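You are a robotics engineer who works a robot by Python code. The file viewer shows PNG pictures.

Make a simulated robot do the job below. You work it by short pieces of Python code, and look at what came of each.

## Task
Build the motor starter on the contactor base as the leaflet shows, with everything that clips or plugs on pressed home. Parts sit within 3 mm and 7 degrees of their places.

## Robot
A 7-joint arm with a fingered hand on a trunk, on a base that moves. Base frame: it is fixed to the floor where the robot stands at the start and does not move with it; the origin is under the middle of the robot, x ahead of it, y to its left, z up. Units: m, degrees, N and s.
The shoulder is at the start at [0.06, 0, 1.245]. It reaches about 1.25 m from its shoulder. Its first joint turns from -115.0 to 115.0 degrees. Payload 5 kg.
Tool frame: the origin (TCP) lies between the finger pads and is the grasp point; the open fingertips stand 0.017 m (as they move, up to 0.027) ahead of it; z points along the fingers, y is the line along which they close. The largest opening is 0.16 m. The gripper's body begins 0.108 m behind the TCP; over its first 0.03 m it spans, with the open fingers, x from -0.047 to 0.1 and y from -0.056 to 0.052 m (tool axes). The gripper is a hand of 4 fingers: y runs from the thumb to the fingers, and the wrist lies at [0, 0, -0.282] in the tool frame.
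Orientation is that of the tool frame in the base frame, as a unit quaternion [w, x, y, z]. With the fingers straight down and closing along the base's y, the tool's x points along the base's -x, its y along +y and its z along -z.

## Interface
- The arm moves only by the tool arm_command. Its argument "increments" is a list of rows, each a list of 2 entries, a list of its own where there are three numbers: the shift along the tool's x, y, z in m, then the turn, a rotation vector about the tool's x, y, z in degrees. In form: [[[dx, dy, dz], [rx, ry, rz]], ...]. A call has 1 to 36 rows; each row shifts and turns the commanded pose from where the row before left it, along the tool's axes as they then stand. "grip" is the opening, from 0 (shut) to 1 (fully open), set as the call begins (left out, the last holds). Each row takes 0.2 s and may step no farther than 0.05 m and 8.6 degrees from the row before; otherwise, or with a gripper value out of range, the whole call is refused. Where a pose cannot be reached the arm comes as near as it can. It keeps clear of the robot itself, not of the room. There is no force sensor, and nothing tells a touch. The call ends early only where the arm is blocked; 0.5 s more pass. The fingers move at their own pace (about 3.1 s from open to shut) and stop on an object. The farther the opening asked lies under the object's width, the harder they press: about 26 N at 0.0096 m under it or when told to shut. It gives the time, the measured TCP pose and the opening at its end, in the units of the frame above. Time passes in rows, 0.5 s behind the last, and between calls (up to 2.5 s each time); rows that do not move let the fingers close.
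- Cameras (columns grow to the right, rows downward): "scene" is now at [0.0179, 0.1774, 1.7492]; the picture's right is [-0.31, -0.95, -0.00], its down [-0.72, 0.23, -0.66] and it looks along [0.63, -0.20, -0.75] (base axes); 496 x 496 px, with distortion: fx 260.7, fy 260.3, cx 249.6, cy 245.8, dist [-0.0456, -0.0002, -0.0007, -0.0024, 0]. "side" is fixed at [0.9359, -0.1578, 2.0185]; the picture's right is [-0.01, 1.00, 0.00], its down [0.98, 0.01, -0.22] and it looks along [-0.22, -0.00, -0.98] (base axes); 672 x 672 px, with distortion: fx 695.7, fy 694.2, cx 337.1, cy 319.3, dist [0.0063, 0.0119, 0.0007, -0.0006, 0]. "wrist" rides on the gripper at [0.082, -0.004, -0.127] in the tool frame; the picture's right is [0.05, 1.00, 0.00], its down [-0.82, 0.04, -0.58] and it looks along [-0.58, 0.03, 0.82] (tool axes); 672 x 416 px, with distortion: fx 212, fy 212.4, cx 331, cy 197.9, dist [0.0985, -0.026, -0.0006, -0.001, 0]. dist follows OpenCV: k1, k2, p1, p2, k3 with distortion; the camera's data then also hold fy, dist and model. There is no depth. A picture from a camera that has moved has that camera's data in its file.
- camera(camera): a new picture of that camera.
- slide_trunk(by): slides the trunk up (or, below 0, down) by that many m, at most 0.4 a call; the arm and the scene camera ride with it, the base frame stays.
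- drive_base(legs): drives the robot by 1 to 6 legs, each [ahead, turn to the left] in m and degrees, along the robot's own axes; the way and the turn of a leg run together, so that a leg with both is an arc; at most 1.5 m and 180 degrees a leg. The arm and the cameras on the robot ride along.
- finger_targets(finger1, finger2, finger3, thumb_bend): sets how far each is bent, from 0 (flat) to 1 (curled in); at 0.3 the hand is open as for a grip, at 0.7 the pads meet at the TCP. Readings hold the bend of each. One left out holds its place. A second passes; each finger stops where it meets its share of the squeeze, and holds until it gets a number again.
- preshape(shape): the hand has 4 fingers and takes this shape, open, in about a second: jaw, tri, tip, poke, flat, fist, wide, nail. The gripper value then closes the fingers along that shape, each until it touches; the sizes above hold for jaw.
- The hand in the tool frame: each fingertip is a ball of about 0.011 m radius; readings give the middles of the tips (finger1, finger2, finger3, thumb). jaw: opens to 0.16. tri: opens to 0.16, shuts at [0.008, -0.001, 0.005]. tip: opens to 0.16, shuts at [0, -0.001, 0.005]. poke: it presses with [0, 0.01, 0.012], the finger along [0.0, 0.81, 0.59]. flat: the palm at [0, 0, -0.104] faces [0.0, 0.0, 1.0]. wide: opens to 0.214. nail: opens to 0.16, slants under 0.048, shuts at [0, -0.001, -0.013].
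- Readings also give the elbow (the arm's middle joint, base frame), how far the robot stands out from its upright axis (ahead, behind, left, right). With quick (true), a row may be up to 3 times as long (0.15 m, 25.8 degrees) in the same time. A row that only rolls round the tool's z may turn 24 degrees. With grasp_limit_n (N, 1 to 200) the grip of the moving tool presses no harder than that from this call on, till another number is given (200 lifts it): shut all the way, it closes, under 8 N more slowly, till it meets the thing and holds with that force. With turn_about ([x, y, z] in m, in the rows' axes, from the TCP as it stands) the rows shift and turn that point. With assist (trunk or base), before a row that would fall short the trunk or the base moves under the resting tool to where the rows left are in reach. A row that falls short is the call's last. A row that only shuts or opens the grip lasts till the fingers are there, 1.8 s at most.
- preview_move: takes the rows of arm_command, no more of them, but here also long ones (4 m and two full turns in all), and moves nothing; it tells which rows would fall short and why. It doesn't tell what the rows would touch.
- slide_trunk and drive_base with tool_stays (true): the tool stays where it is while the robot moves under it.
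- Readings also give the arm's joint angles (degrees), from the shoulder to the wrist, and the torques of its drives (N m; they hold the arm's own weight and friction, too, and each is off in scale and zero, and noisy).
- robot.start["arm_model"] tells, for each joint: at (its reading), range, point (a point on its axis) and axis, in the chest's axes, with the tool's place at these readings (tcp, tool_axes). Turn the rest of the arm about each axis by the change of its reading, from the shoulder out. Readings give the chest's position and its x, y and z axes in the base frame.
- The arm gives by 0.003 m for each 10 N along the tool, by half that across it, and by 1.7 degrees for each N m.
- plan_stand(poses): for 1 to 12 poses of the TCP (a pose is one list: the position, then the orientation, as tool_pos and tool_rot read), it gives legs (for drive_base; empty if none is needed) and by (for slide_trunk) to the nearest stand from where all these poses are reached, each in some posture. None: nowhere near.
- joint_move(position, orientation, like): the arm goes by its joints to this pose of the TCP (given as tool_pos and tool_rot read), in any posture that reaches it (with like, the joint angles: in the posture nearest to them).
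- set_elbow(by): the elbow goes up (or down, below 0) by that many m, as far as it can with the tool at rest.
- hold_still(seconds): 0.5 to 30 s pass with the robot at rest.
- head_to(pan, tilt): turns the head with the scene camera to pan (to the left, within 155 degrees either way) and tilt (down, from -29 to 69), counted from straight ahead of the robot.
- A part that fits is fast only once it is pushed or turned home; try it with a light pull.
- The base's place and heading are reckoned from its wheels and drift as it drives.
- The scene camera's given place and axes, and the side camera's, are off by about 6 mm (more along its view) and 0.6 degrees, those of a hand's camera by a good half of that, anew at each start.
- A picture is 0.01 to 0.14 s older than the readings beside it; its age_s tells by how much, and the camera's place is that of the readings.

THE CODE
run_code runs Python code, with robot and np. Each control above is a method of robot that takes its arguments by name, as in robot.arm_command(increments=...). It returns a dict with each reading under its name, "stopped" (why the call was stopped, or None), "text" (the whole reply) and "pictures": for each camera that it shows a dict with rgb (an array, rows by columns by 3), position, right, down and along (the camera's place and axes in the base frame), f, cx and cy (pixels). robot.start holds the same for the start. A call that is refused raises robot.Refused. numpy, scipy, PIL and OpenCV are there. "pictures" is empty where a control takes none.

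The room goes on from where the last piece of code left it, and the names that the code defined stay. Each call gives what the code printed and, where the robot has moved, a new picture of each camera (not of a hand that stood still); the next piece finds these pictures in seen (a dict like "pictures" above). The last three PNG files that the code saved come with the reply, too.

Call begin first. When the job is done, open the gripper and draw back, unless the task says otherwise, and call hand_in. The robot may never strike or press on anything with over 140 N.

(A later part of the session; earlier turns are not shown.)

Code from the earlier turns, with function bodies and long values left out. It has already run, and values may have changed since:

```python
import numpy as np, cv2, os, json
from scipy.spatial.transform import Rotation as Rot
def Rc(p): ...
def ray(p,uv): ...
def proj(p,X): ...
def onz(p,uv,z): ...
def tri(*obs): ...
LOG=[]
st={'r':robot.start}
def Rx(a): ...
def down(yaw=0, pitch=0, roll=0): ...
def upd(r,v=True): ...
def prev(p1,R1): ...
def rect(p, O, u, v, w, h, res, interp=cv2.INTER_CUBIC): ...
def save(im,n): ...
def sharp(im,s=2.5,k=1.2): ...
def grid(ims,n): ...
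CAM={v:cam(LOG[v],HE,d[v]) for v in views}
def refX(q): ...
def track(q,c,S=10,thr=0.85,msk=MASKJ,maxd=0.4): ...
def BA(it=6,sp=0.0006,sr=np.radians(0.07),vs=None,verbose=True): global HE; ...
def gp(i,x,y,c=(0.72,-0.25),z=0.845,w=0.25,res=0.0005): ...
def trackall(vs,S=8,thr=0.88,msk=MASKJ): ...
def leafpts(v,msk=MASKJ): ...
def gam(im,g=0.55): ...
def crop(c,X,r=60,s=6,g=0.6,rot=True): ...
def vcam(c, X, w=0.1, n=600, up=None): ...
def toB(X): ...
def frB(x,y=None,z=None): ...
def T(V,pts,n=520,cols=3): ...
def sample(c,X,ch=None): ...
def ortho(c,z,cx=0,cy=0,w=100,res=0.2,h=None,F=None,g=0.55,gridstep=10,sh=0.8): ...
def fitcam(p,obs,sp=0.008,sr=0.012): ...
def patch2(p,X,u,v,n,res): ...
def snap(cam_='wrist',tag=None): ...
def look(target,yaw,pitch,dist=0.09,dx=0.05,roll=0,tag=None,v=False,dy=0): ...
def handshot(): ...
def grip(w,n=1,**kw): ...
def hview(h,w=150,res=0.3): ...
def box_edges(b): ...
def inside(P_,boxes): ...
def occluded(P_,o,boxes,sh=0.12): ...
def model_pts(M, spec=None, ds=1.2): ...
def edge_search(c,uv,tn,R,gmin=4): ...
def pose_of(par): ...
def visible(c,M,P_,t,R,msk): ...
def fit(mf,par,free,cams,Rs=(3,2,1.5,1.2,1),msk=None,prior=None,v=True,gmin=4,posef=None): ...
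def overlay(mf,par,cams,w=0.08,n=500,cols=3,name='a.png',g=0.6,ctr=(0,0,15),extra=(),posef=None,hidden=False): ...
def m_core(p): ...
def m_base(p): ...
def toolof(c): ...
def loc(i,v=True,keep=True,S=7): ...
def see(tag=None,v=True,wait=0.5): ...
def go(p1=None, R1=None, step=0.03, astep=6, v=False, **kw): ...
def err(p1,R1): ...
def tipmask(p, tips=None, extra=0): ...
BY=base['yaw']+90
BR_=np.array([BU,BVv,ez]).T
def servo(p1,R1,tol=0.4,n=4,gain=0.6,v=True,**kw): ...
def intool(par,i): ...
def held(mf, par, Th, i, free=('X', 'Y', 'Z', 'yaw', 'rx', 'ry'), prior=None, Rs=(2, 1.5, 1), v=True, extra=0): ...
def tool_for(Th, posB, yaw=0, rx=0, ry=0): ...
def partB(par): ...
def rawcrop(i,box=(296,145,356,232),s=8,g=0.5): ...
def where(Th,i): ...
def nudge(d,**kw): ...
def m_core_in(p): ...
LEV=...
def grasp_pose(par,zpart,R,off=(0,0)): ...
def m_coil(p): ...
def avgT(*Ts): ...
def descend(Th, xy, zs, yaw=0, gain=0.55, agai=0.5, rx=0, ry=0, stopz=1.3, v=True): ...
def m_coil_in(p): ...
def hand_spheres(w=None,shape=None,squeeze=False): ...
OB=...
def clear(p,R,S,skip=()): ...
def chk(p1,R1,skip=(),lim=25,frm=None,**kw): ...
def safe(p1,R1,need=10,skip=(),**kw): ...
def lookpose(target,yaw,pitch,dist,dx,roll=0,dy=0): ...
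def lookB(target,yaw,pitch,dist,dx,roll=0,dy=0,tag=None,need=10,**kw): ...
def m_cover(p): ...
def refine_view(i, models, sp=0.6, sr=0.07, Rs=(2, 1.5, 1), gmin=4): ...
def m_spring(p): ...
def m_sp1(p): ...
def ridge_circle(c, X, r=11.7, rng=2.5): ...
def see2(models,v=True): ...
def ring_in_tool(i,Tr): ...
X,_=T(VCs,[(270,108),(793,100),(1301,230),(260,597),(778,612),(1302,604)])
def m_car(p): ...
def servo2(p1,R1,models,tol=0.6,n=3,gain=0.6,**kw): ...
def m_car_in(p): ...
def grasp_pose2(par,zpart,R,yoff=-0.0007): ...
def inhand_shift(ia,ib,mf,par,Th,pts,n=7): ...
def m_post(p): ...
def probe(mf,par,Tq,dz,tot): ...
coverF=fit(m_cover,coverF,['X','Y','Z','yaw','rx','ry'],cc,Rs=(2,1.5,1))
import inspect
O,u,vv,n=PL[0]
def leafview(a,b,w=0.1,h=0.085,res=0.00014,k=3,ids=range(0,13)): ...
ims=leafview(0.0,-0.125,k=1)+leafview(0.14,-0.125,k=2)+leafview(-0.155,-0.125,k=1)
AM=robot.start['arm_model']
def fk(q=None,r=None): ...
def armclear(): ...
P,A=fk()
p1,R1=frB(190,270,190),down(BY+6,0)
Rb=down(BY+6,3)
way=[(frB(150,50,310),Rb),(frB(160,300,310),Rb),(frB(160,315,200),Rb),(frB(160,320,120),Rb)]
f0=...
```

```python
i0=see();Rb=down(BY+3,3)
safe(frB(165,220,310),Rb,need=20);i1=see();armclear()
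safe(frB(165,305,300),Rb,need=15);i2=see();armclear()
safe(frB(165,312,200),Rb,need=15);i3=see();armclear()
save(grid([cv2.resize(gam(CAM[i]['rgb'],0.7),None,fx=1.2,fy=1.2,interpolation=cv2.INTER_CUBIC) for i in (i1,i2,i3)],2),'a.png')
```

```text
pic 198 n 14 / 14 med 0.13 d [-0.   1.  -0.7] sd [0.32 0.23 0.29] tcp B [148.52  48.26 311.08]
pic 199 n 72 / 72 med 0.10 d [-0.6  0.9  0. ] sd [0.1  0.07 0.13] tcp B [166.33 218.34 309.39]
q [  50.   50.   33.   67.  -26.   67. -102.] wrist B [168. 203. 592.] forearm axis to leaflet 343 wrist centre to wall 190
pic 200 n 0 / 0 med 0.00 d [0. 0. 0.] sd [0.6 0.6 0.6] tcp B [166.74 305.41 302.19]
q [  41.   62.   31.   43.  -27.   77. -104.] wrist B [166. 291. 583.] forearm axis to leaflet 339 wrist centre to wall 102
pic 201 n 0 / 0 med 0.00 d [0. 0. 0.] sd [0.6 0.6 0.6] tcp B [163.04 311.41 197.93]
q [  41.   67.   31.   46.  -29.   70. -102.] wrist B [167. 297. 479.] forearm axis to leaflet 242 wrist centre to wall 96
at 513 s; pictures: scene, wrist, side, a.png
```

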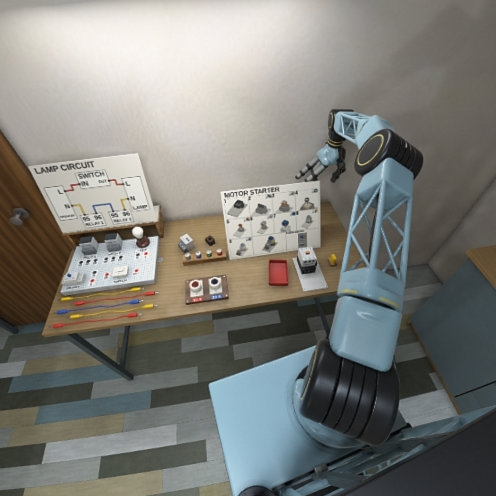

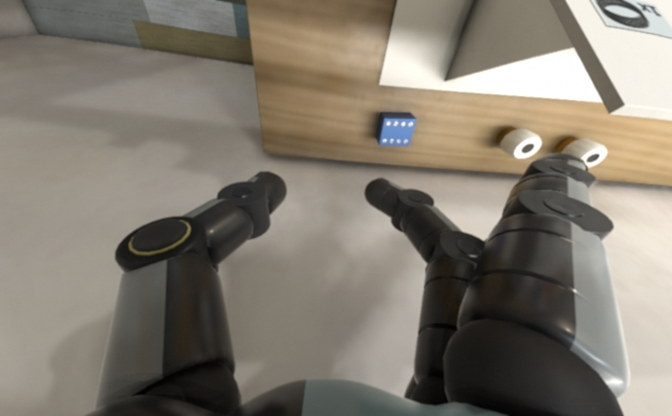

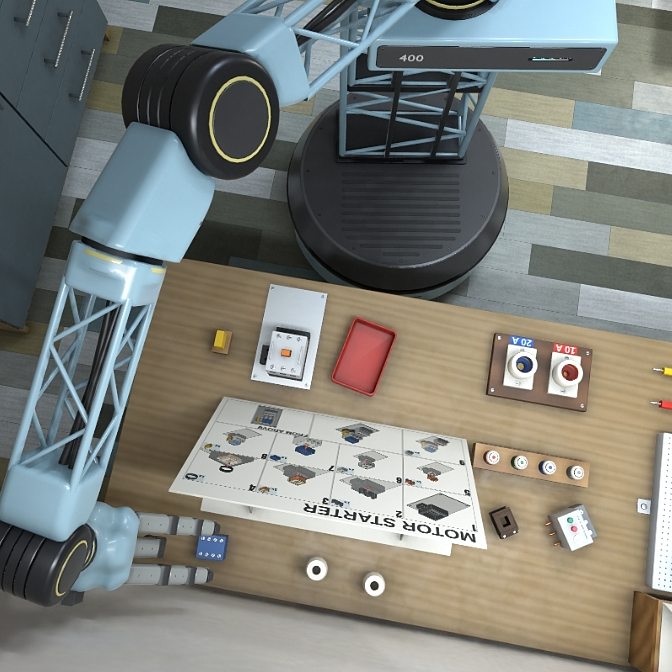

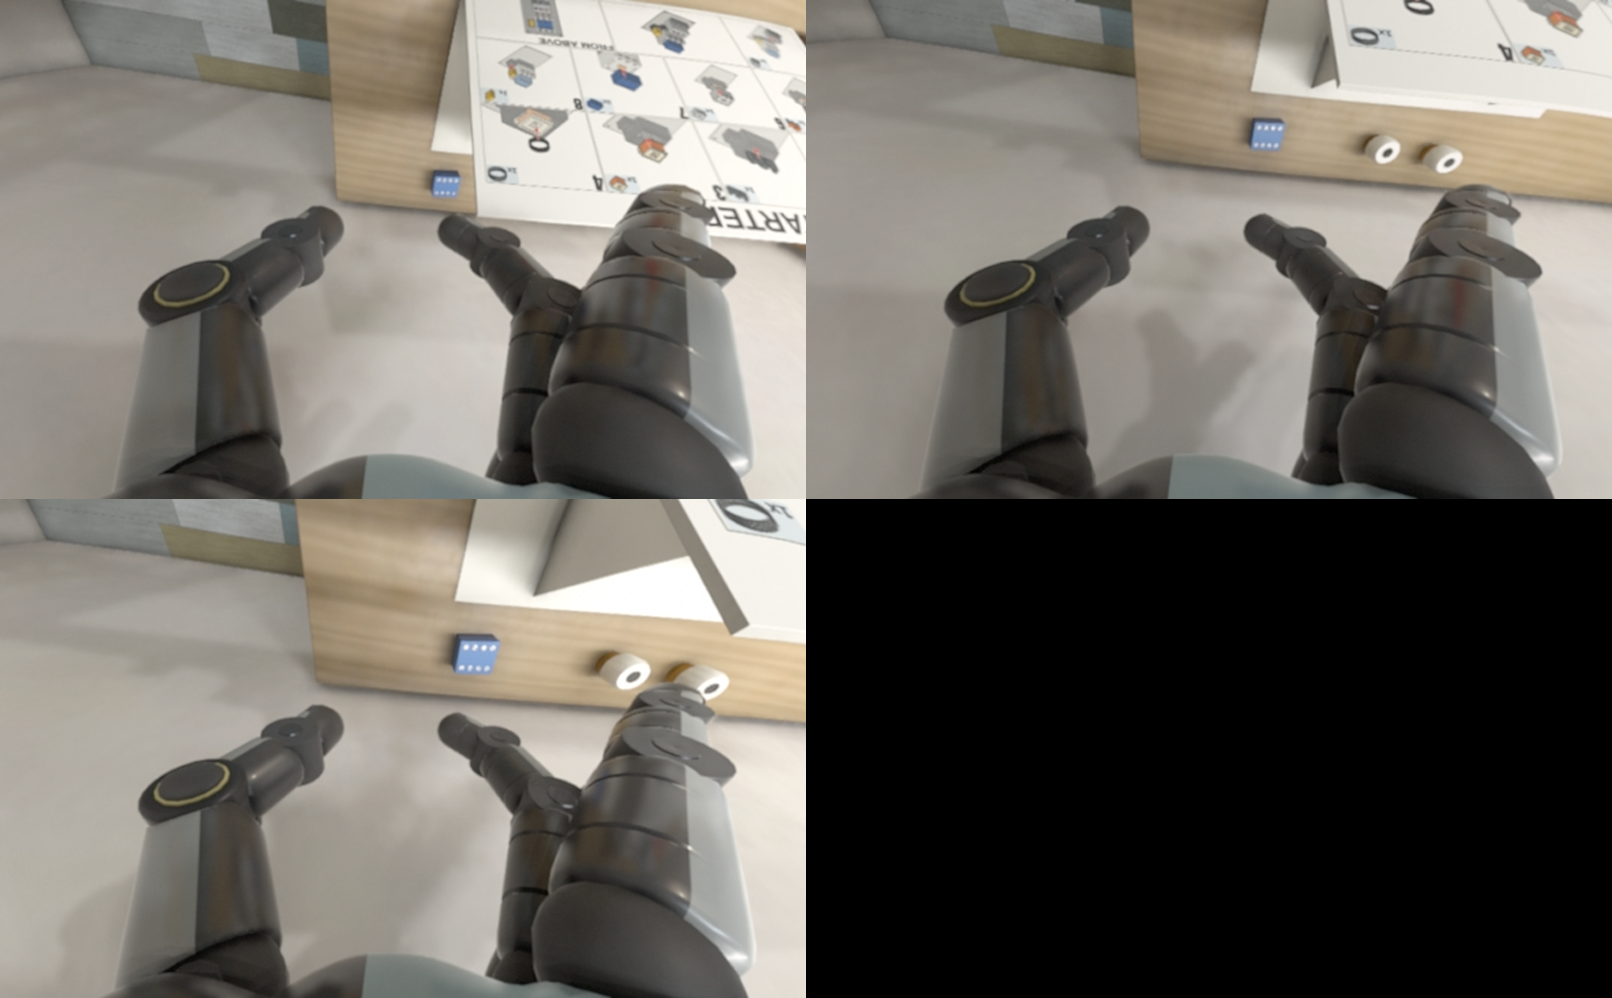

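```python
def U(i,x,y,ox=0,oy=0): return (CAM[i],np.array([(x-ox+.5)/1.2-.5,(y-oy+.5)/1.2-.5]))
def tb(*o):
    X,e=tri(*o);print(toB(X).round(1),np.abs(e).max());return X
print('top front corner');tb(U(199,478,216),U(200,1339,82,806),U(201,749,624,0,499))
print('top back corner');tb(U(200,1337,89,806),U(201,731,634,0,499))
print('foot corner');tb(U(199,432,151),U(200,1251,91,806),U(201,455,601,0,499))
print('gusset foot');tb(U(200,1312,87,806),U(201,535,596,0,499));print(toB(onz(*U(201,535,596,0,499),0.8253)).round(1))
print('blue');Xb=tb(U(199,447,186),U(200,1268,136,806),U(201,476,657,0,499))
# gusset's rear edge: intersect with plane x=const
c,uv=U(201,689,556,0,499);o=toB(c['position']);d=ray(c,uv)@BR_
for x in(25,30,35): print(x,(o+d*(x-o[0])/d[0]).round())
```

```text
top front corner
[ 99.  230.8 260.7] 2.6
top back corner
[ 99.1 233.6 259.1] 0.8
foot corner
[ 97.3 274.3  -0.9] 0.8
gusset foot
[ 24.6 259.9  22.8] 0.9
[ 12.9 263.9  -1.3]
blue
[ 61.7 325.9  16.4] 0.6
25 [ 25. 222. 157.]
30 [ 30. 222. 163.]
35 [ 35. 222. 168.]
at 513 s; pictures: none, as the robot has not moved
```

```python
src=inspect.getsource(clear).replace("np.array([-111.5,156.5,126]),np.array([211,149.5,2])","np.array([-111.5,160,127]),np.array([211,152,5])")
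exec(src)
OB['gus1']=((15,200,20),(6,65,25),0);OB['gus2']=((15,200,70),(6,52,25),0);OB['gus3']=((15,205,125),(6,33,30),0)
OB['base']=((10,-8,40),(39,41,44),0)
Rb=down(BY+5,2)
safe(frB(160,318,120),Rb,need=8);i4=see();armclear()
safe(frB(148,320,65),Rb,need=8);i5=see();armclear()
def m_blue(p):
    a,b,h=p['a'],p['b'],p['h']
    ci=[((k*p['sp'],s*p['sy'],h+p['sh']),p['sr'],(1,0,0),(0,1,0)) for k in(-1.5,-.5,.5,1.5) for s in(-1,1)]
    return dict(boxes=[(-a,a,-b,b,0,h)],circles=ci)
X=frB(62,325,-5.3)*1000
blue=dict(X=X[0],Y=X[1],Z=X[2],yaw=BY-90+5,rx=0,ry=0,a=21.5,b=18.5,h=26,sp=10,sy=12.5,sh=0.5,sr=2.6)
overlay(m_blue,blue,[CAM[i] for i in (201,i4,i5)],w=0.09);
```

```text
pic 202 n 0 / 0 med 0.00 d [0. 0. 0.] sd [0.6 0.6 0.6] tcp B [160.92 320.02 119.67]
q [  39.   73.   30.   43.  -30.   67. -104.] wrist B [159. 309. 402.] forearm axis to leaflet 173 wrist centre to wall 84
Traceback (most recent call last):
  File "code103", line 7, in <module>
    safe(frB(148,320,65),Rb,need=8);i5=see();armclear()
    ~~~~^^^^^^^^^^^^^^^^^^^^^^^^^^^
  File "code54", line 46, in safe
    if c: raise RuntimeError('too close %s'%c)
          ^^^^^^^^^^^^^^^^^^^^^^^^^^^^^^^^^^^^
RuntimeError: too close {'wall': (6, 6)}
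at 515 s; pictures: scene, wrist, side
```

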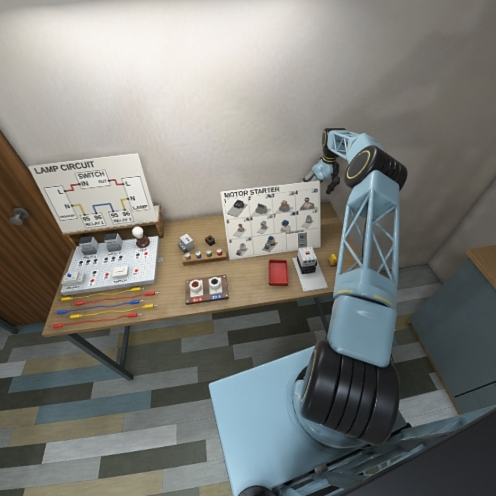

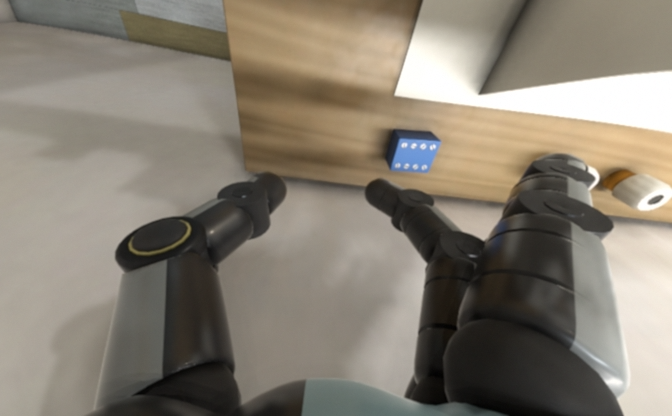

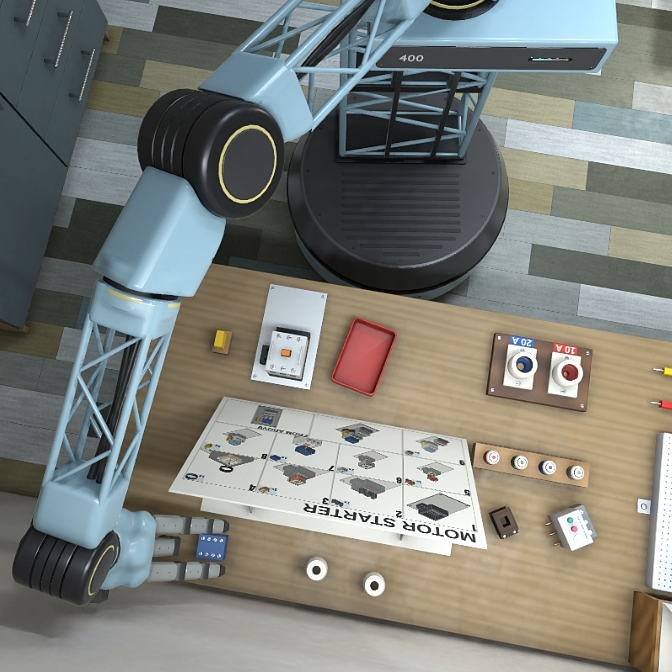

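```python
exec(inspect.getsource(hand_spheres).replace("(-250,60),(-282,72)","(-250,56),(-282,62)"))
i4=202
safe(frB(148,320,65),Rb,need=8);i5=see();armclear()
def m_blue(p):
    a,b,h=p['a'],p['b'],p['h']
    ci=[((k*p['sp'],s*p['sy'],h+p['sh']),p['sr'],(1,0,0),(0,1,0)) for k in(-1.5,-.5,.5,1.5) for s in(-1,1)]
    return dict(boxes=[(-a,a,-b,b,0,h)],circles=ci)
X=frB(62,325,-5.3)*1000
blue=dict(X=X[0],Y=X[1],Z=X[2],yaw=BY-90+5,rx=0,ry=0,a=21.5,b=18.5,h=26,sp=10,sy=12.5,sh=0.5,sr=2.6)
overlay(m_blue,blue,[CAM[i] for i in (201,i4,i5)],w=0.09);
```

```text
pic 203 n 0 / 0 med 0.00 d [0. 0. 0.] sd [0.6 0.6 0.6] tcp B [147.88 320.7   65.61]
q [  38.   76.   29.   43.  -30.   64. -104.] wrist B [150. 309. 348.] forearm axis to leaflet 124 wrist centre to wall 84
at 516 s; pictures: scene, wrist, side, a.png
```

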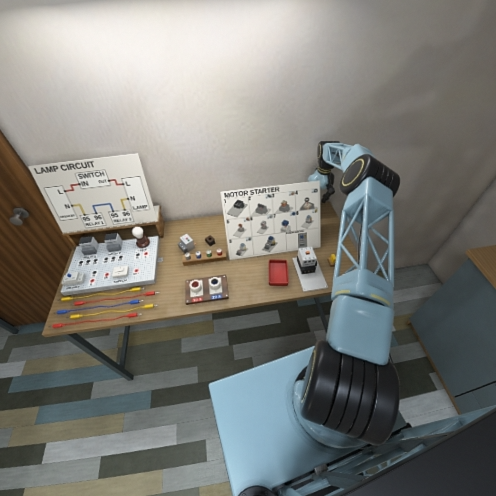

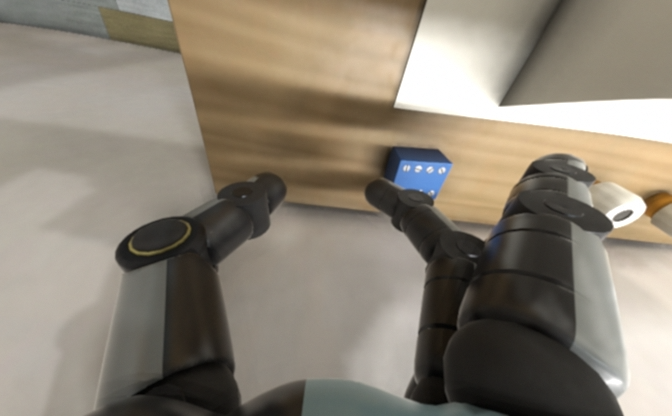

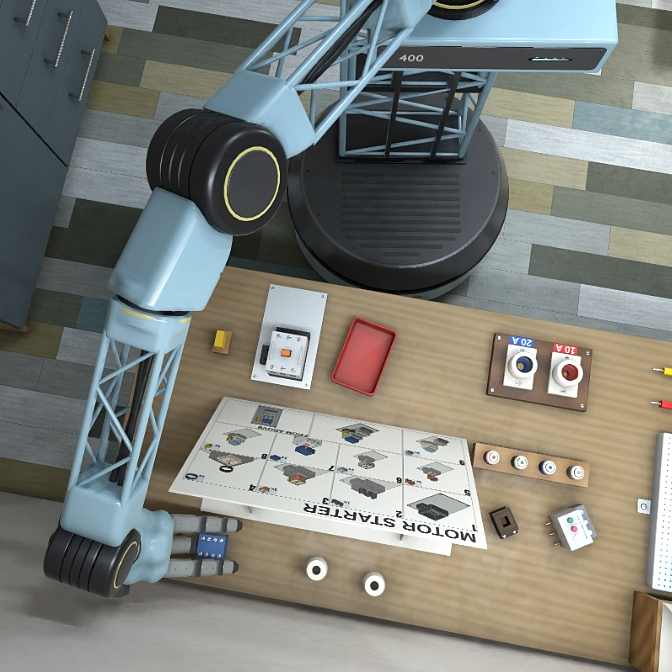

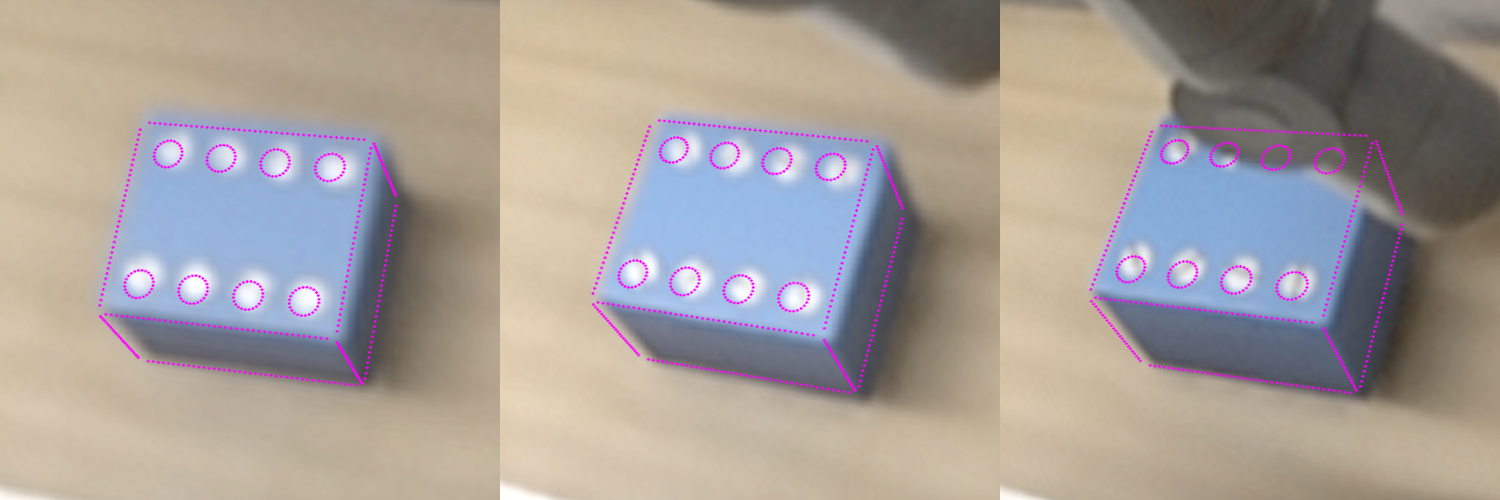

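```python
V=[201,202,203]
for k in range(2):
    blue=fit(m_blue,blue,['X','Y','yaw','a','b','h','sp','sy','sr'],[tipmask(i) for i in V],Rs=(2,1.5,1))
    for i in V: refine_view(i,[(m_blue,blue)])
partB(blue);st['est']=toolof(CAM[203])
for x,z in((140,48),(110,47),(85,47),(64,47)):
    print(x,chk(frB(x,324,z),Rb,lim=25))
safe(frB(140,323,48),Rb,need=6);armclear()
safe(frB(105,324,47),Rb,need=6);armclear();i=see2([(m_blue,blue)]);V.append(i)
overlay(m_blue,blue,[CAM[i] for i in V[1:]],w=0.09);
```

```text
X=1071.30(0.10) Y=-357.28(0.09) yaw=-96.30(0.12) a=21.69(0.06) b=18.71(0.06) h=28.31(0.19) sp=10.11(0.05) sy=12.04(0.06) sr=2.80(0.04)
  res [(442, 0.36), (438, 0.32), (285, 0.18)]
X=1071.19(0.08) Y=-357.35(0.07) yaw=-96.04(0.10) a=21.74(0.05) b=18.70(0.06) h=28.55(0.16) sp=10.01(0.04) sy=12.00(0.05) sr=2.81(0.03)
  res [(446, 0.16), (447, 0.13), (286, 0.15)]
  part in B [ 64.58 324.72  -5.3 ] yaw,rx,ry [3.06 0.   0.  ]
140 {'wall': (12, 6), 'blue': (8, 1), 'gus1': (14, 3), 'gus2': (17, 3)}
110 {'leaf': (19, 5), 'wall': (12, 6), 'blue': (3, 1), 'gus1': (18, 3), 'gus2': (16, 3)}
85 {'leaf': (11, 5), 'wall': (12, 6), 'blue': (3, 1), 'gus1': (21, 3), 'gus2': (16, 3)}
64 {'leaf': (8, 5), 'wall': (12, 6), 'blue': (6, 1), 'gus1': (23, 3), 'gus2': (16, 3)}
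q [  38.   78.   28.   42.  -30.   64. -103.] wrist B [142. 313. 329.] forearm axis to leaflet 108 wrist centre to wall 80
Traceback (most recent call last):
  File "code105", line 9, in <module>
    safe(frB(105,324,47),Rb,need=6);armclear();i=see2([(m_blue,blue)]);V.append(i)
    ~~~~^^^^^^^^^^^^^^^^^^^^^^^^^^^
  File "code54", line 46, in safe
    if c: raise RuntimeError('too close %s'%c)
          ^^^^^^^^^^^^^^^^^^^^^^^^^^^^^^^^^^^^
RuntimeError: too close {'blue': (3, 1)}
at 517 s; pictures: scene, wrist, side
```

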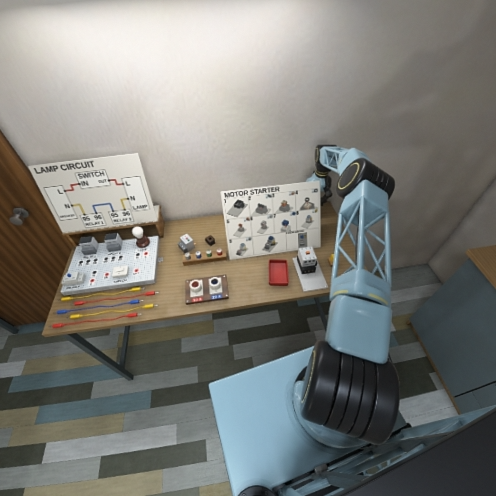

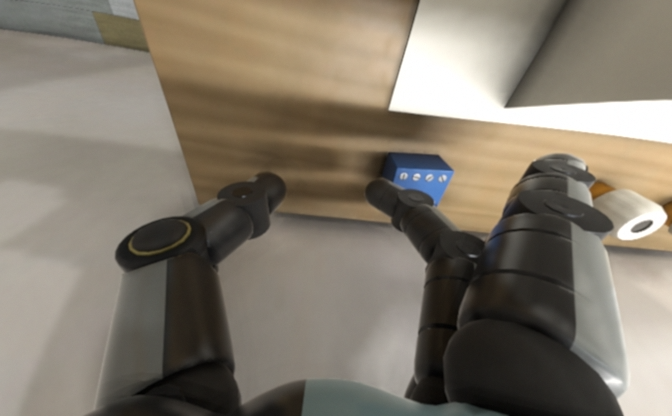

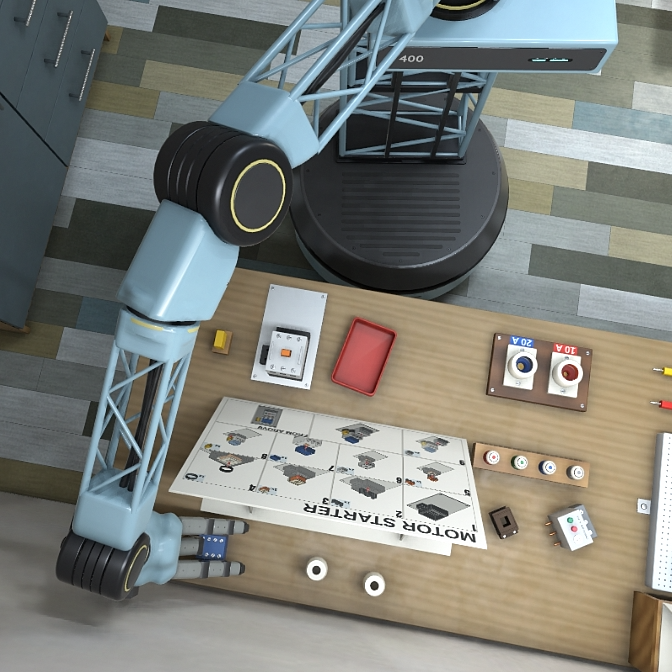

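```python
OB['blue']=((64.6,324.7,9),(22,19,15),3)
Rb=down(BY+3.06,1)@Rx(1.9*LEV)
grip(0.060,3)
safe(frB(105,325,48),Rb,need=5);armclear();i=see2([(m_blue,blue)]);V.append(i)
safe(frB(80,325,48),Rb,need=5);armclear();i=see2([(m_blue,blue)]);V.append(i)
print(chk(frB(64.6,325,46),Rb))
overlay(m_blue,blue,[CAM[i] for i in V[2:]],w=0.09);
```

```text
w 0.0595 [[0.0302, 0.1237, -0.0136], [-0.0009, 0.0405, 0.0053], [-0.03, 0.1254, -0.0158], [-0.0004, -0.0425, 0.0041]] None
q [ 36.  77.  28.  43. -29.  64. -99.] wrist B [114. 320. 329.] forearm axis to leaflet 105 wrist centre to wall 73
pic 204 tcp B [104.51 324.15  47.69] d [-0.2  0.1  0.1]
q [ 36.  76.  30.  46. -31.  63. -97.] wrist B [ 88. 319. 330.] forearm axis to leaflet 105 wrist centre to wall 74
pic 205 tcp B [ 80.31 325.31  47.37] d [ 0.  -0.  -0.7]
{'leaf': (14, 5), 'wall': (5, 6), 'blue': (8, 1)}
at 520 s; pictures: scene, wrist, side, a.png
```

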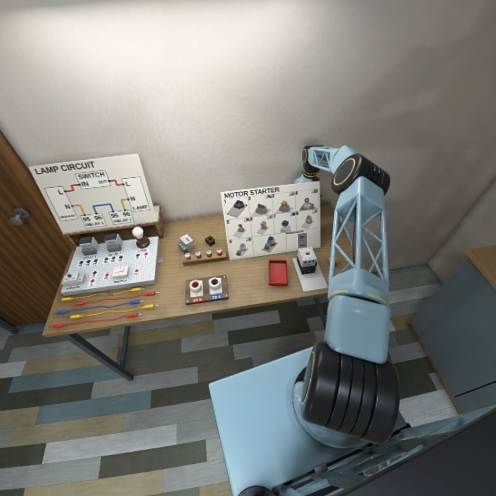

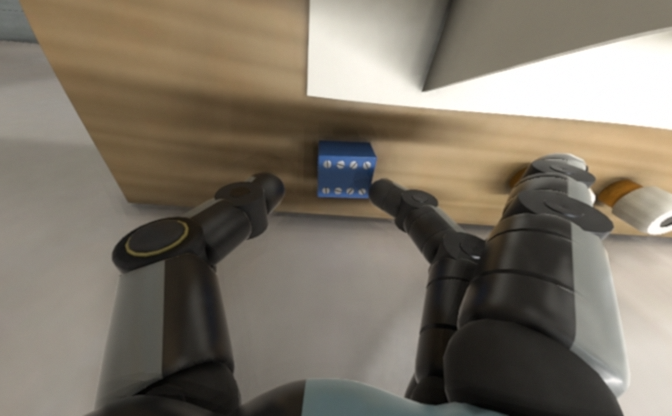

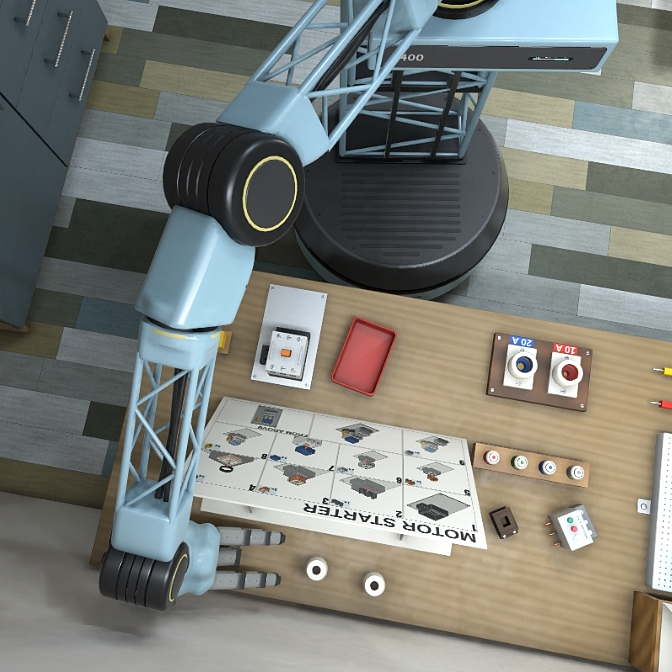

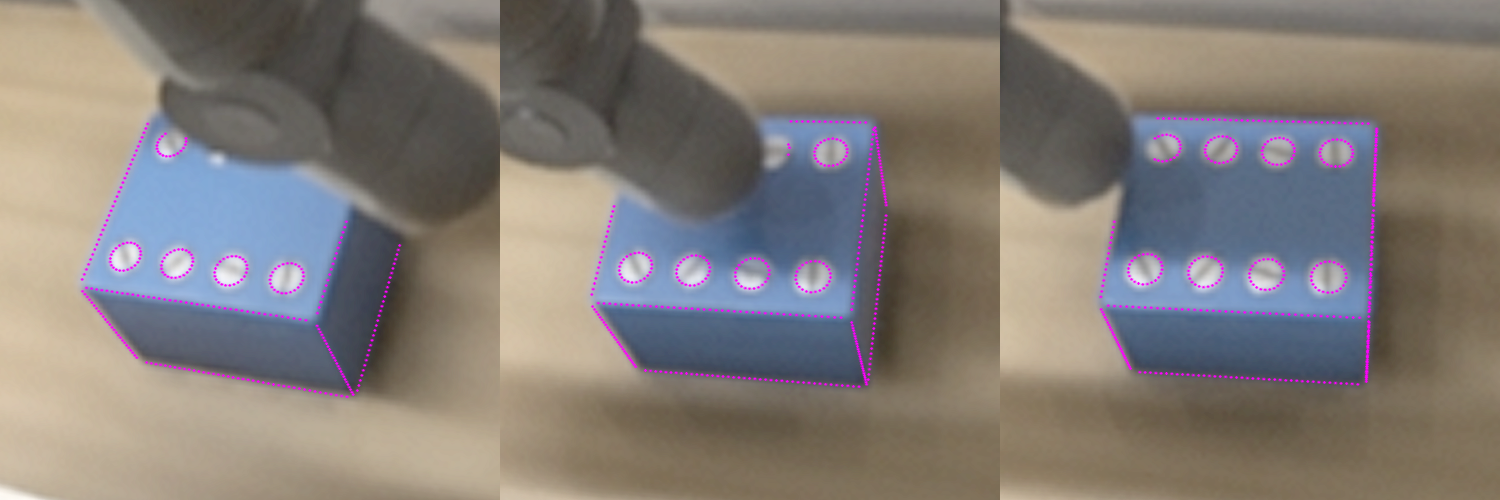

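```python
for k in range(2):
    blue=fit(m_blue,blue,['X','Y','yaw','a','b','h','sp','sy','sr'],[tipmask(i) for i in V],Rs=(1.5,1))
    for i in V: refine_view(i,[(m_blue,blue)])
b_,a_=partB(blue);st['est']=toolof(CAM[V[-1]])
Rb=down(BY+a_[0],1)@Rx(1.9*LEV);pg=grasp_pose(blue,19,Rb);print(toB(pg),chk(pg,Rb,frm=(pg+[0,0,0.028],Rb)))
i=servo2(pg+[0,0,0.027],Rb,[(m_blue,blue)],tol=0.8,n=2);V.append(i);armclear()
i=servo2(pg+[0,0,0.010],Rb,[(m_blue,blue)],tol=0.8,n=2);V.append(i);armclear()
i=servo2(pg,Rb,[(m_blue,blue)],tol=0.5,n=3);V.append(i);armclear()
overlay(m_blue,blue,[CAM[i] for i in V[-3:]],w=0.11);
```

```text
X=1071.23(0.05) Y=-357.36(0.03) yaw=-96.00(0.07) a=21.71(0.03) b=18.77(0.04) h=28.59(0.09) sp=10.01(0.03) sy=12.04(0.03) sr=2.89(0.02)
  res [(444, 0.17), (446, 0.15), (287, 0.14), (335, 0.2), (422, 0.19)]
X=1071.22(0.05) Y=-357.37(0.03) yaw=-96.00(0.07) a=21.70(0.03) b=18.78(0.04) h=28.63(0.09) sp=10.01(0.03) sy=12.05(0.04) sr=2.90(0.02)
  res [(444, 0.16), (447, 0.15), (285, 0.15), (336, 0.19), (423, 0.2)]
  part in B [ 64.59 324.75  -5.3 ] yaw,rx,ry [3.1 0.  0. ]
[ 64.9542 324.6822  18.54  ] {'leaf': (14, 5), 'wall': (6, 6), 'table': (6, 2), 'blue': (8, 1)}
pic 206   err B mm [-0.05  0.3   0.16] deg [-0.38  0.06  0.12]
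q [ 35.  76.  30.  47. -31.  63. -96.] wrist B [ 74. 321. 328.] forearm axis to leaflet 105 wrist centre to wall 72
pic 207   err B mm [-0.33 -0.84 -1.13] deg [ 0.23 -0.04  0.16]
pic 208   err B mm [-0.13  0.37 -0.62] deg [ 0.17 -0.02  0.16]
q [ 35.  77.  30.  47. -31.  61. -96.] wrist B [ 73. 319. 310.] forearm axis to leaflet 89 wrist centre to wall 74
pic 209   err B mm [ 0.07 -0.66  0.61] deg [ 0.24 -0.02 -0.38]
pic 210   err B mm [-0.92 -0.49  0.5 ] deg [ 0.24 -0.05 -0.39]
pic 211   err B mm [0.4  0.68 1.03] deg [ 0.21 -0.03 -0.35]
q [ 35.  78.  30.  46. -31.  61. -96.] wrist B [ 75. 319. 302.] forearm axis to leaflet 82 wrist centre to wall 74
at 527 s; pictures: scene, wrist, side, a.png
```

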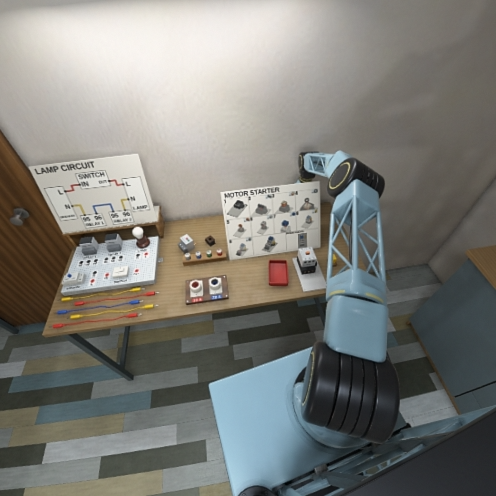

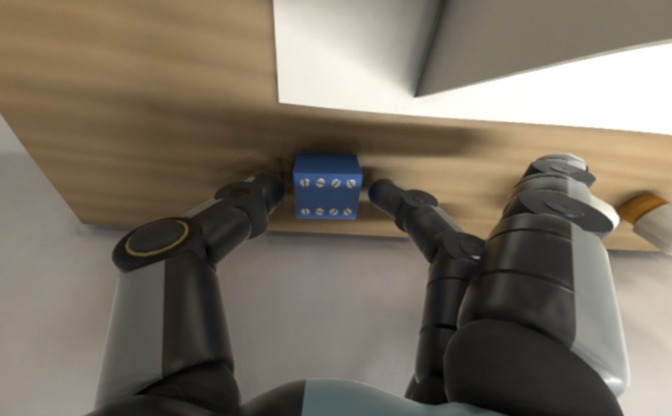

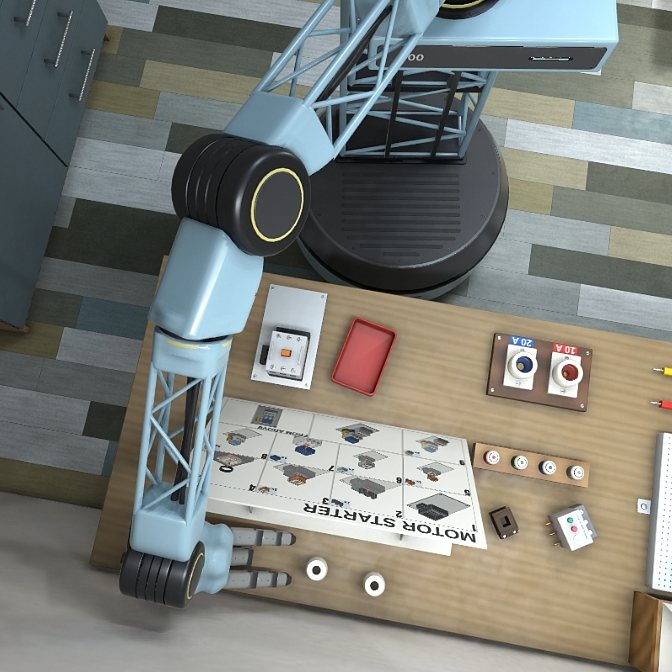

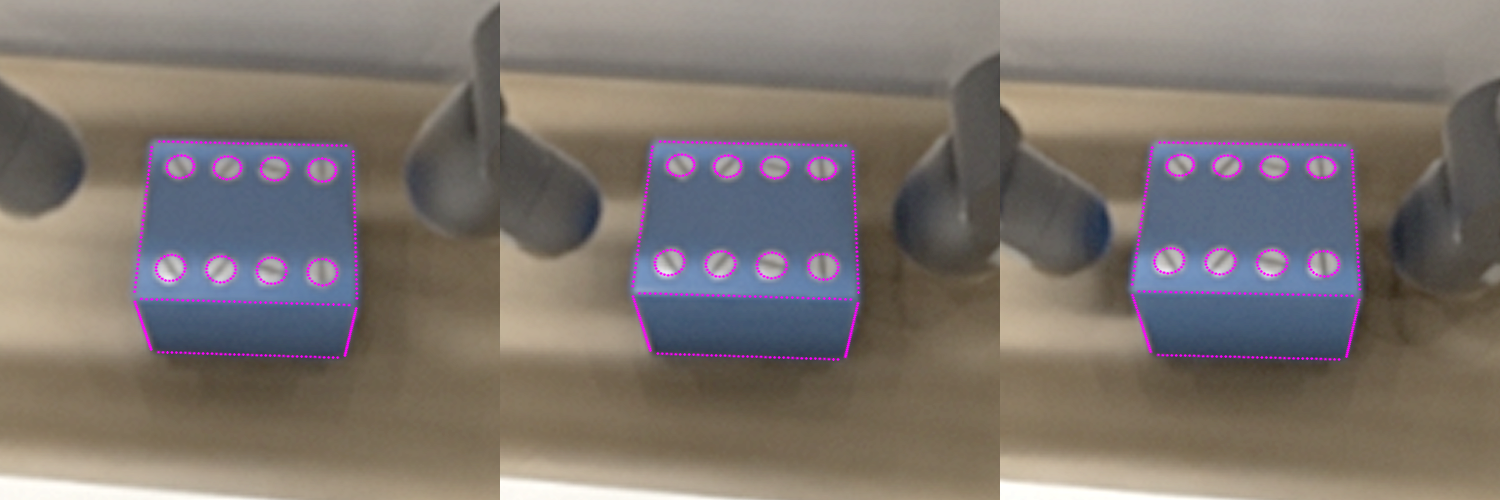

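```python
grip(0.047,2);grip(0.0,3,grasp_limit_n=14);upd(robot.hold_still(seconds=1),False)
i=see(v=False);print(st['r']['gripper_width'],st['r']['fingertips'])
q=fit(m_blue,blue,['X','Y','yaw','rx','ry'],[tipmask(i)],Rs=(2,1.5,1));partB(q);Tb=intool(q,i);print((Tb[0]*1000).round(2));ig=i
st['est']=toolof(CAM[i]);nudge([0,0,12],step=0.004);i=see(v=False);q2,Tb2=held(m_blue,blue,Tb,i);armclear()
im1=overlay(m_blue,q,[CAM[ig]],w=0.11,name=None);im2=overlay(m_blue,q2,[CAM[i]],w=0.11,name=None);save(grid([im1,im2],2),'a.png')
```

```text
w 0.0468 [[0.0302, 0.1237, -0.0136], [0.0, 0.0335, 0.0063], [-0.03, 0.1254, -0.0158], [-0.0002, -0.0354, 0.004]] None
w 0.0396 [[0.0305, 0.1097, -0.0039], [0.0004, 0.029, 0.0063], [-0.0298, 0.11, -0.0034], [-0.0007, -0.032, 0.0042]] None
0.0396 [[0.0301, 0.0953, 0.0048], [0.0004, 0.029, 0.0063], [-0.0304, 0.0951, 0.0056], [-0.0007, -0.032, 0.0042]]
X=1072.39(0.13) Y=-358.13(0.17) yaw=-96.40(0.22) rx=1.12(0.24) ry=-0.08(0.37)
  res [(323, 0.24)]
  part in B [ 65.16 326.02  -5.3 ] yaw,rx,ry [ 2.7   1.12 -0.08]
[-0.35 -0.66 25.63]
X=1071.38(0.19) Y=-357.91(0.14) Z=834.46(0.22) yaw=-96.38(0.20) rx=-0.55(0.22) ry=-0.74(0.30)
  res [(327, 0.21)]
  in tool [ 1.38 -1.1  24.31] moved [ 1.73 -0.44 -1.31] [0.71 1.69 0.  ] w 0.0396
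q [ 35.  77.  30.  47. -31.  61. -96.] wrist B [ 75. 320. 314.] forearm axis to leaflet 92 wrist centre to wall 73
at 532 s; pictures: scene, wrist, side, a.png
```

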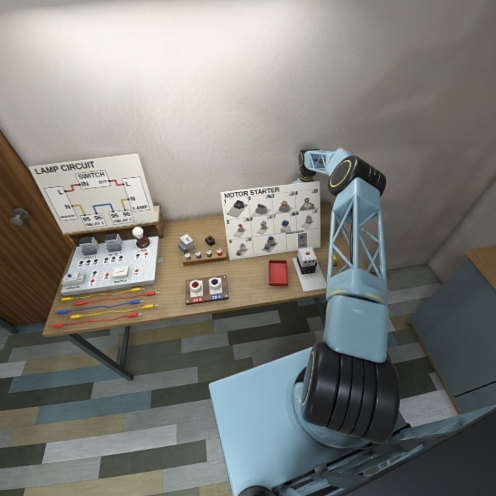

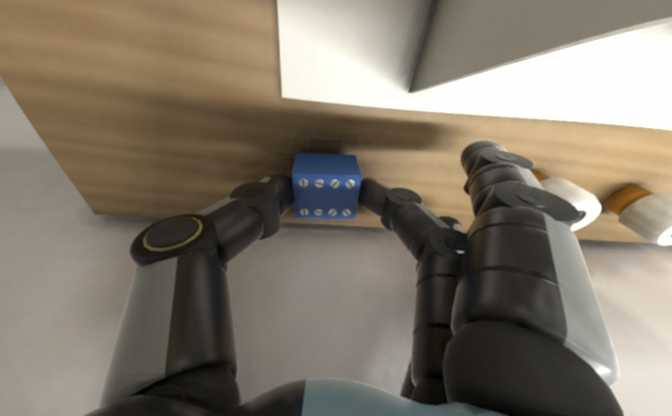

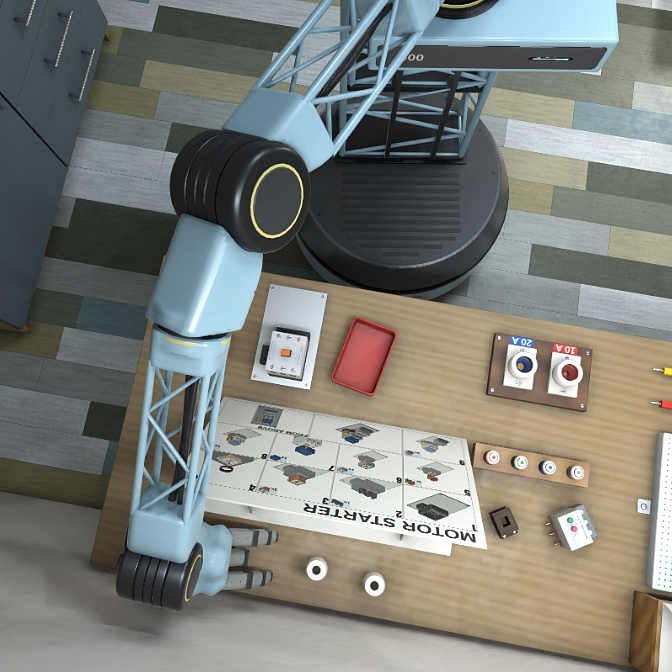

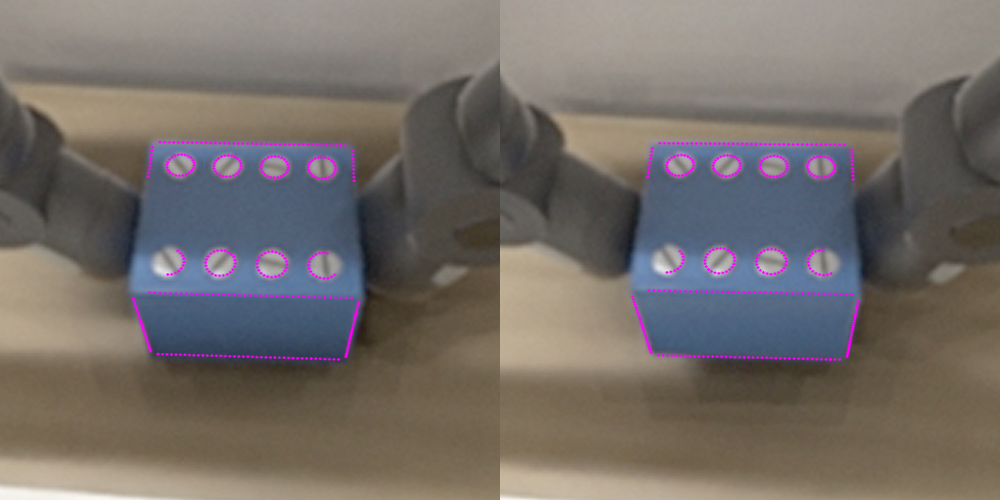

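```python
OB.pop('blue');Rc_=st['est'][1]
def sq(p,R,need=6,skip=(),**kw):
    c=chk(p,R,skip,need,squeeze=True)
    if c: raise RuntimeError('too close %s'%c)
    return go(p,R,**kw)
sq(frB(110,322,36),Rc_,need=4,step=0.015);armclear()
sq(frB(165,318,50),Rc_,step=0.015);armclear()
sq(frB(168,312,200),Rc_,step=0.025);sq(frB(168,308,320),Rc_,step=0.025);armclear()
sq(frB(165,150,320),Rc_,step=0.025);sq(frB(80,0,260),Rc_,step=0.025)
i=see();q2,Tb3=held(m_blue,blue,Tb2,i)
p1,R1=tool_for(Tb3,(0,0,125));print(toB(p1));sq(p1,R1,step=0.02);i=see();q2,Tb4=held(m_blue,blue,Tb3,i);where(Tb4,i);armclear()
```

```text
q [ 37.  78.  30.  43. -30.  64. -99.] wrist B [118. 317. 318.] forearm axis to leaflet 95 wrist centre to wall 76
q [  39.   80.   30.   38.  -30.   67. -104.] wrist B [176. 311. 333.] forearm axis to leaflet 122 wrist centre to wall 82
q [  40.   64.   32.   34.  -27.   85. -106.] wrist B [181. 302. 602.] forearm axis to leaflet 357 wrist centre to wall 91
pic 214 n 29 / 29 med 0.10 d [0.6 0.3 0.1] sd [0.22 0.22 0.17] tcp B [ 82.3    0.48 259.33]
X=748.14(0.13) Y=-323.43(0.12) Z=1060.96(0.18) yaw=-96.07(0.18) rx=-0.45(0.21) ry=-0.09(0.26)
  res [(318, 0.16)]
  in tool [ 0.62 -0.72 24.96] moved [-0.76  0.38  0.64] [-0.7  -0.15 -0.3 ] w 0.0396
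[  0.129   -0.085  149.9738]
pic 215 n 52 / 52 med 0.10 d [ 0.1 -0.2 -0.9] sd [0.09 0.14 0.15] tcp B [ -0.98  -1.06 149.43]
X=760.22(0.14) Y=-240.91(0.13) Z=951.00(0.18) yaw=-98.86(0.18) rx=0.35(0.22) ry=0.21(0.28)
  res [(326, 0.2)]
  in tool [ 0.48 -0.73 25.02] moved [-0.14 -0.01  0.06] [-0.02 -0.21 -0.06] w 0.0396
  held part in B [ -1.18  -0.77 124.4 ] yaw,rx,ry [0.25 0.35 0.21]
q [ 50.  37.  29. 117. -29.  32. -82.] wrist B [  8. -10. 430.] forearm axis to leaflet 296 wrist centre to wall 403
at 544 s; pictures: scene, wrist, side
```

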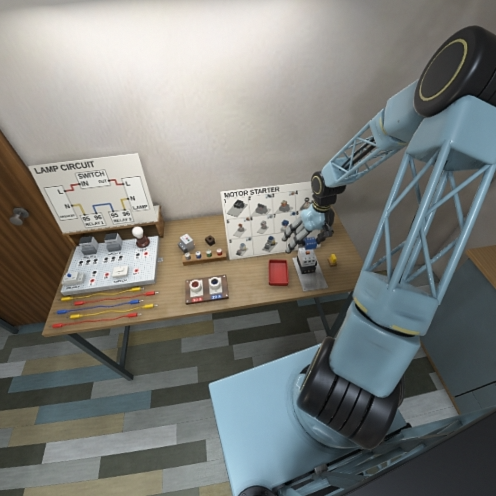

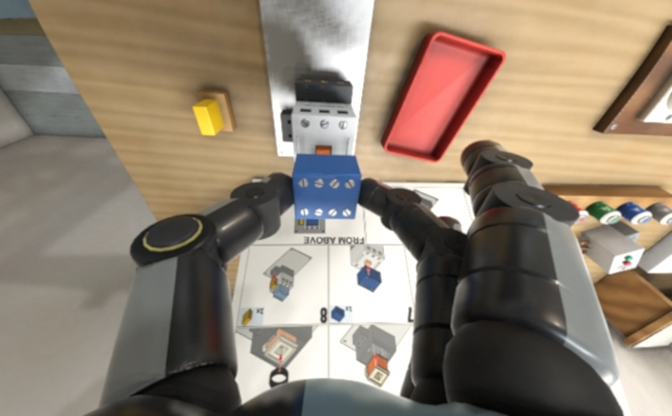

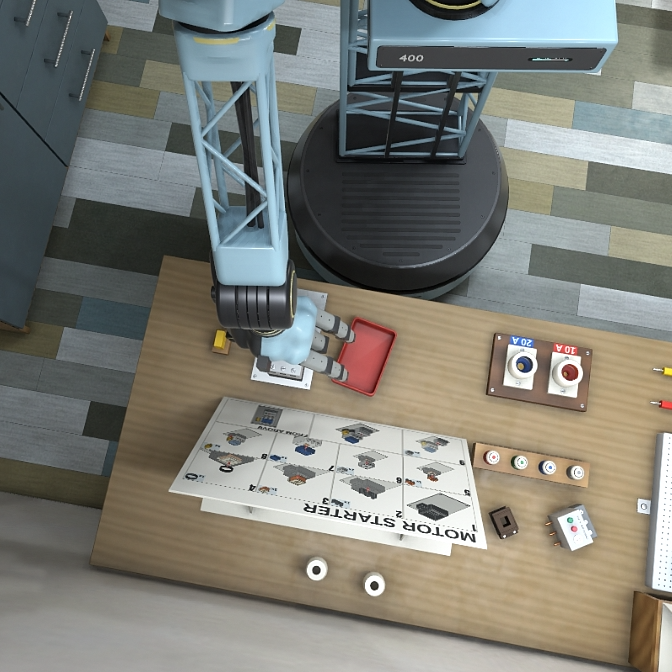

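```python
print([ (k,toB(LOG[k]['tool'][0]).round(1)) for k in (209,210,211,212,213)])
Ts=[Tb3,Tb4]
i,b=descend(Tb4,(0.25,-0.1),[105,94],yaw=-0.1,gain=0.7);q2,T_=held(m_blue,blue,Tb4,i);Ts.append(T_)
i,b=descend(T_,(0.25,-0.1),[88],yaw=-0.1);q2,T_=held(m_blue,blue,T_,i);Ts.append(T_)
Tb=avgT(Ts);print((Tb[0]*1000).round(2))
i,b=descend(Tb,(0.25,-0.1),[85],yaw=-0.1,agai=0);q2,T_=held(m_blue,blue,Tb,i)
overlay(m_blue,q2,[CAM[i]],w=0.11,n=900,extra=[(m_cover,coverF,(0,255,0))],ctr=(0,-10,0));
```

```text
[(209, array([ 65. , 323.6,  19.5])), (210, array([ 64.5, 323.3,  19.9])), (211, array([ 65.1, 326.1,  20.8])), (212, array([ 65.4, 325.6,  20.3])), (213, array([ 64.4, 325.9,  32.5]))]
pic 216 aim z 105  held part in B [ -1.12  -0.57 106.52] yaw,rx,ry [0.25 0.39 0.21]
  held up
X=760.46(0.16) Y=-241.18(0.12) Z=933.15(0.18) yaw=-98.90(0.19) rx=0.70(0.24) ry=-0.16(0.26)
  res [(326, 0.22)]
  in tool [ 0.4  -0.9  24.99] moved [-0.08 -0.17 -0.03] [ 0.37 -0.32  0.03] w 0.0396
pic 217 aim z 88  held part in B [ 0.82  0.25 88.04] yaw,rx,ry [-0.32  0.18 -0.13]
X=760.54(0.16) Y=-243.16(0.13) Z=914.99(0.20) yaw=-99.53(0.19) rx=0.04(0.25) ry=-0.43(0.29)
  res [(320, 0.21)]
  in tool [ 0.74 -1.06 24.62] moved [ 0.34 -0.16 -0.37] [0.3  0.14 0.1 ] w 0.0396
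Traceback (most recent call last):
  File "code110", line 5, in <module>
    Tb=avgT(Ts);print((Tb[0]*1000).round(2))
  File "code50", line 2, in avgT
    def avgT(*Ts): return (np.mean([t[0] for t in Ts],0),Rot.from_matrix([t[1] for t in Ts]).mean().as_matrix())
                           ~~~~~~~^^^^^^^^^^^^^^^^^^^^^^
ValueError: setting an array element with a sequence. The requested array has an inhomogeneous shape after 3 dimensions. The detected shape was (1, 2, 3) + inhomogeneous part.
at 549 s; pictures: scene, wrist, side
```

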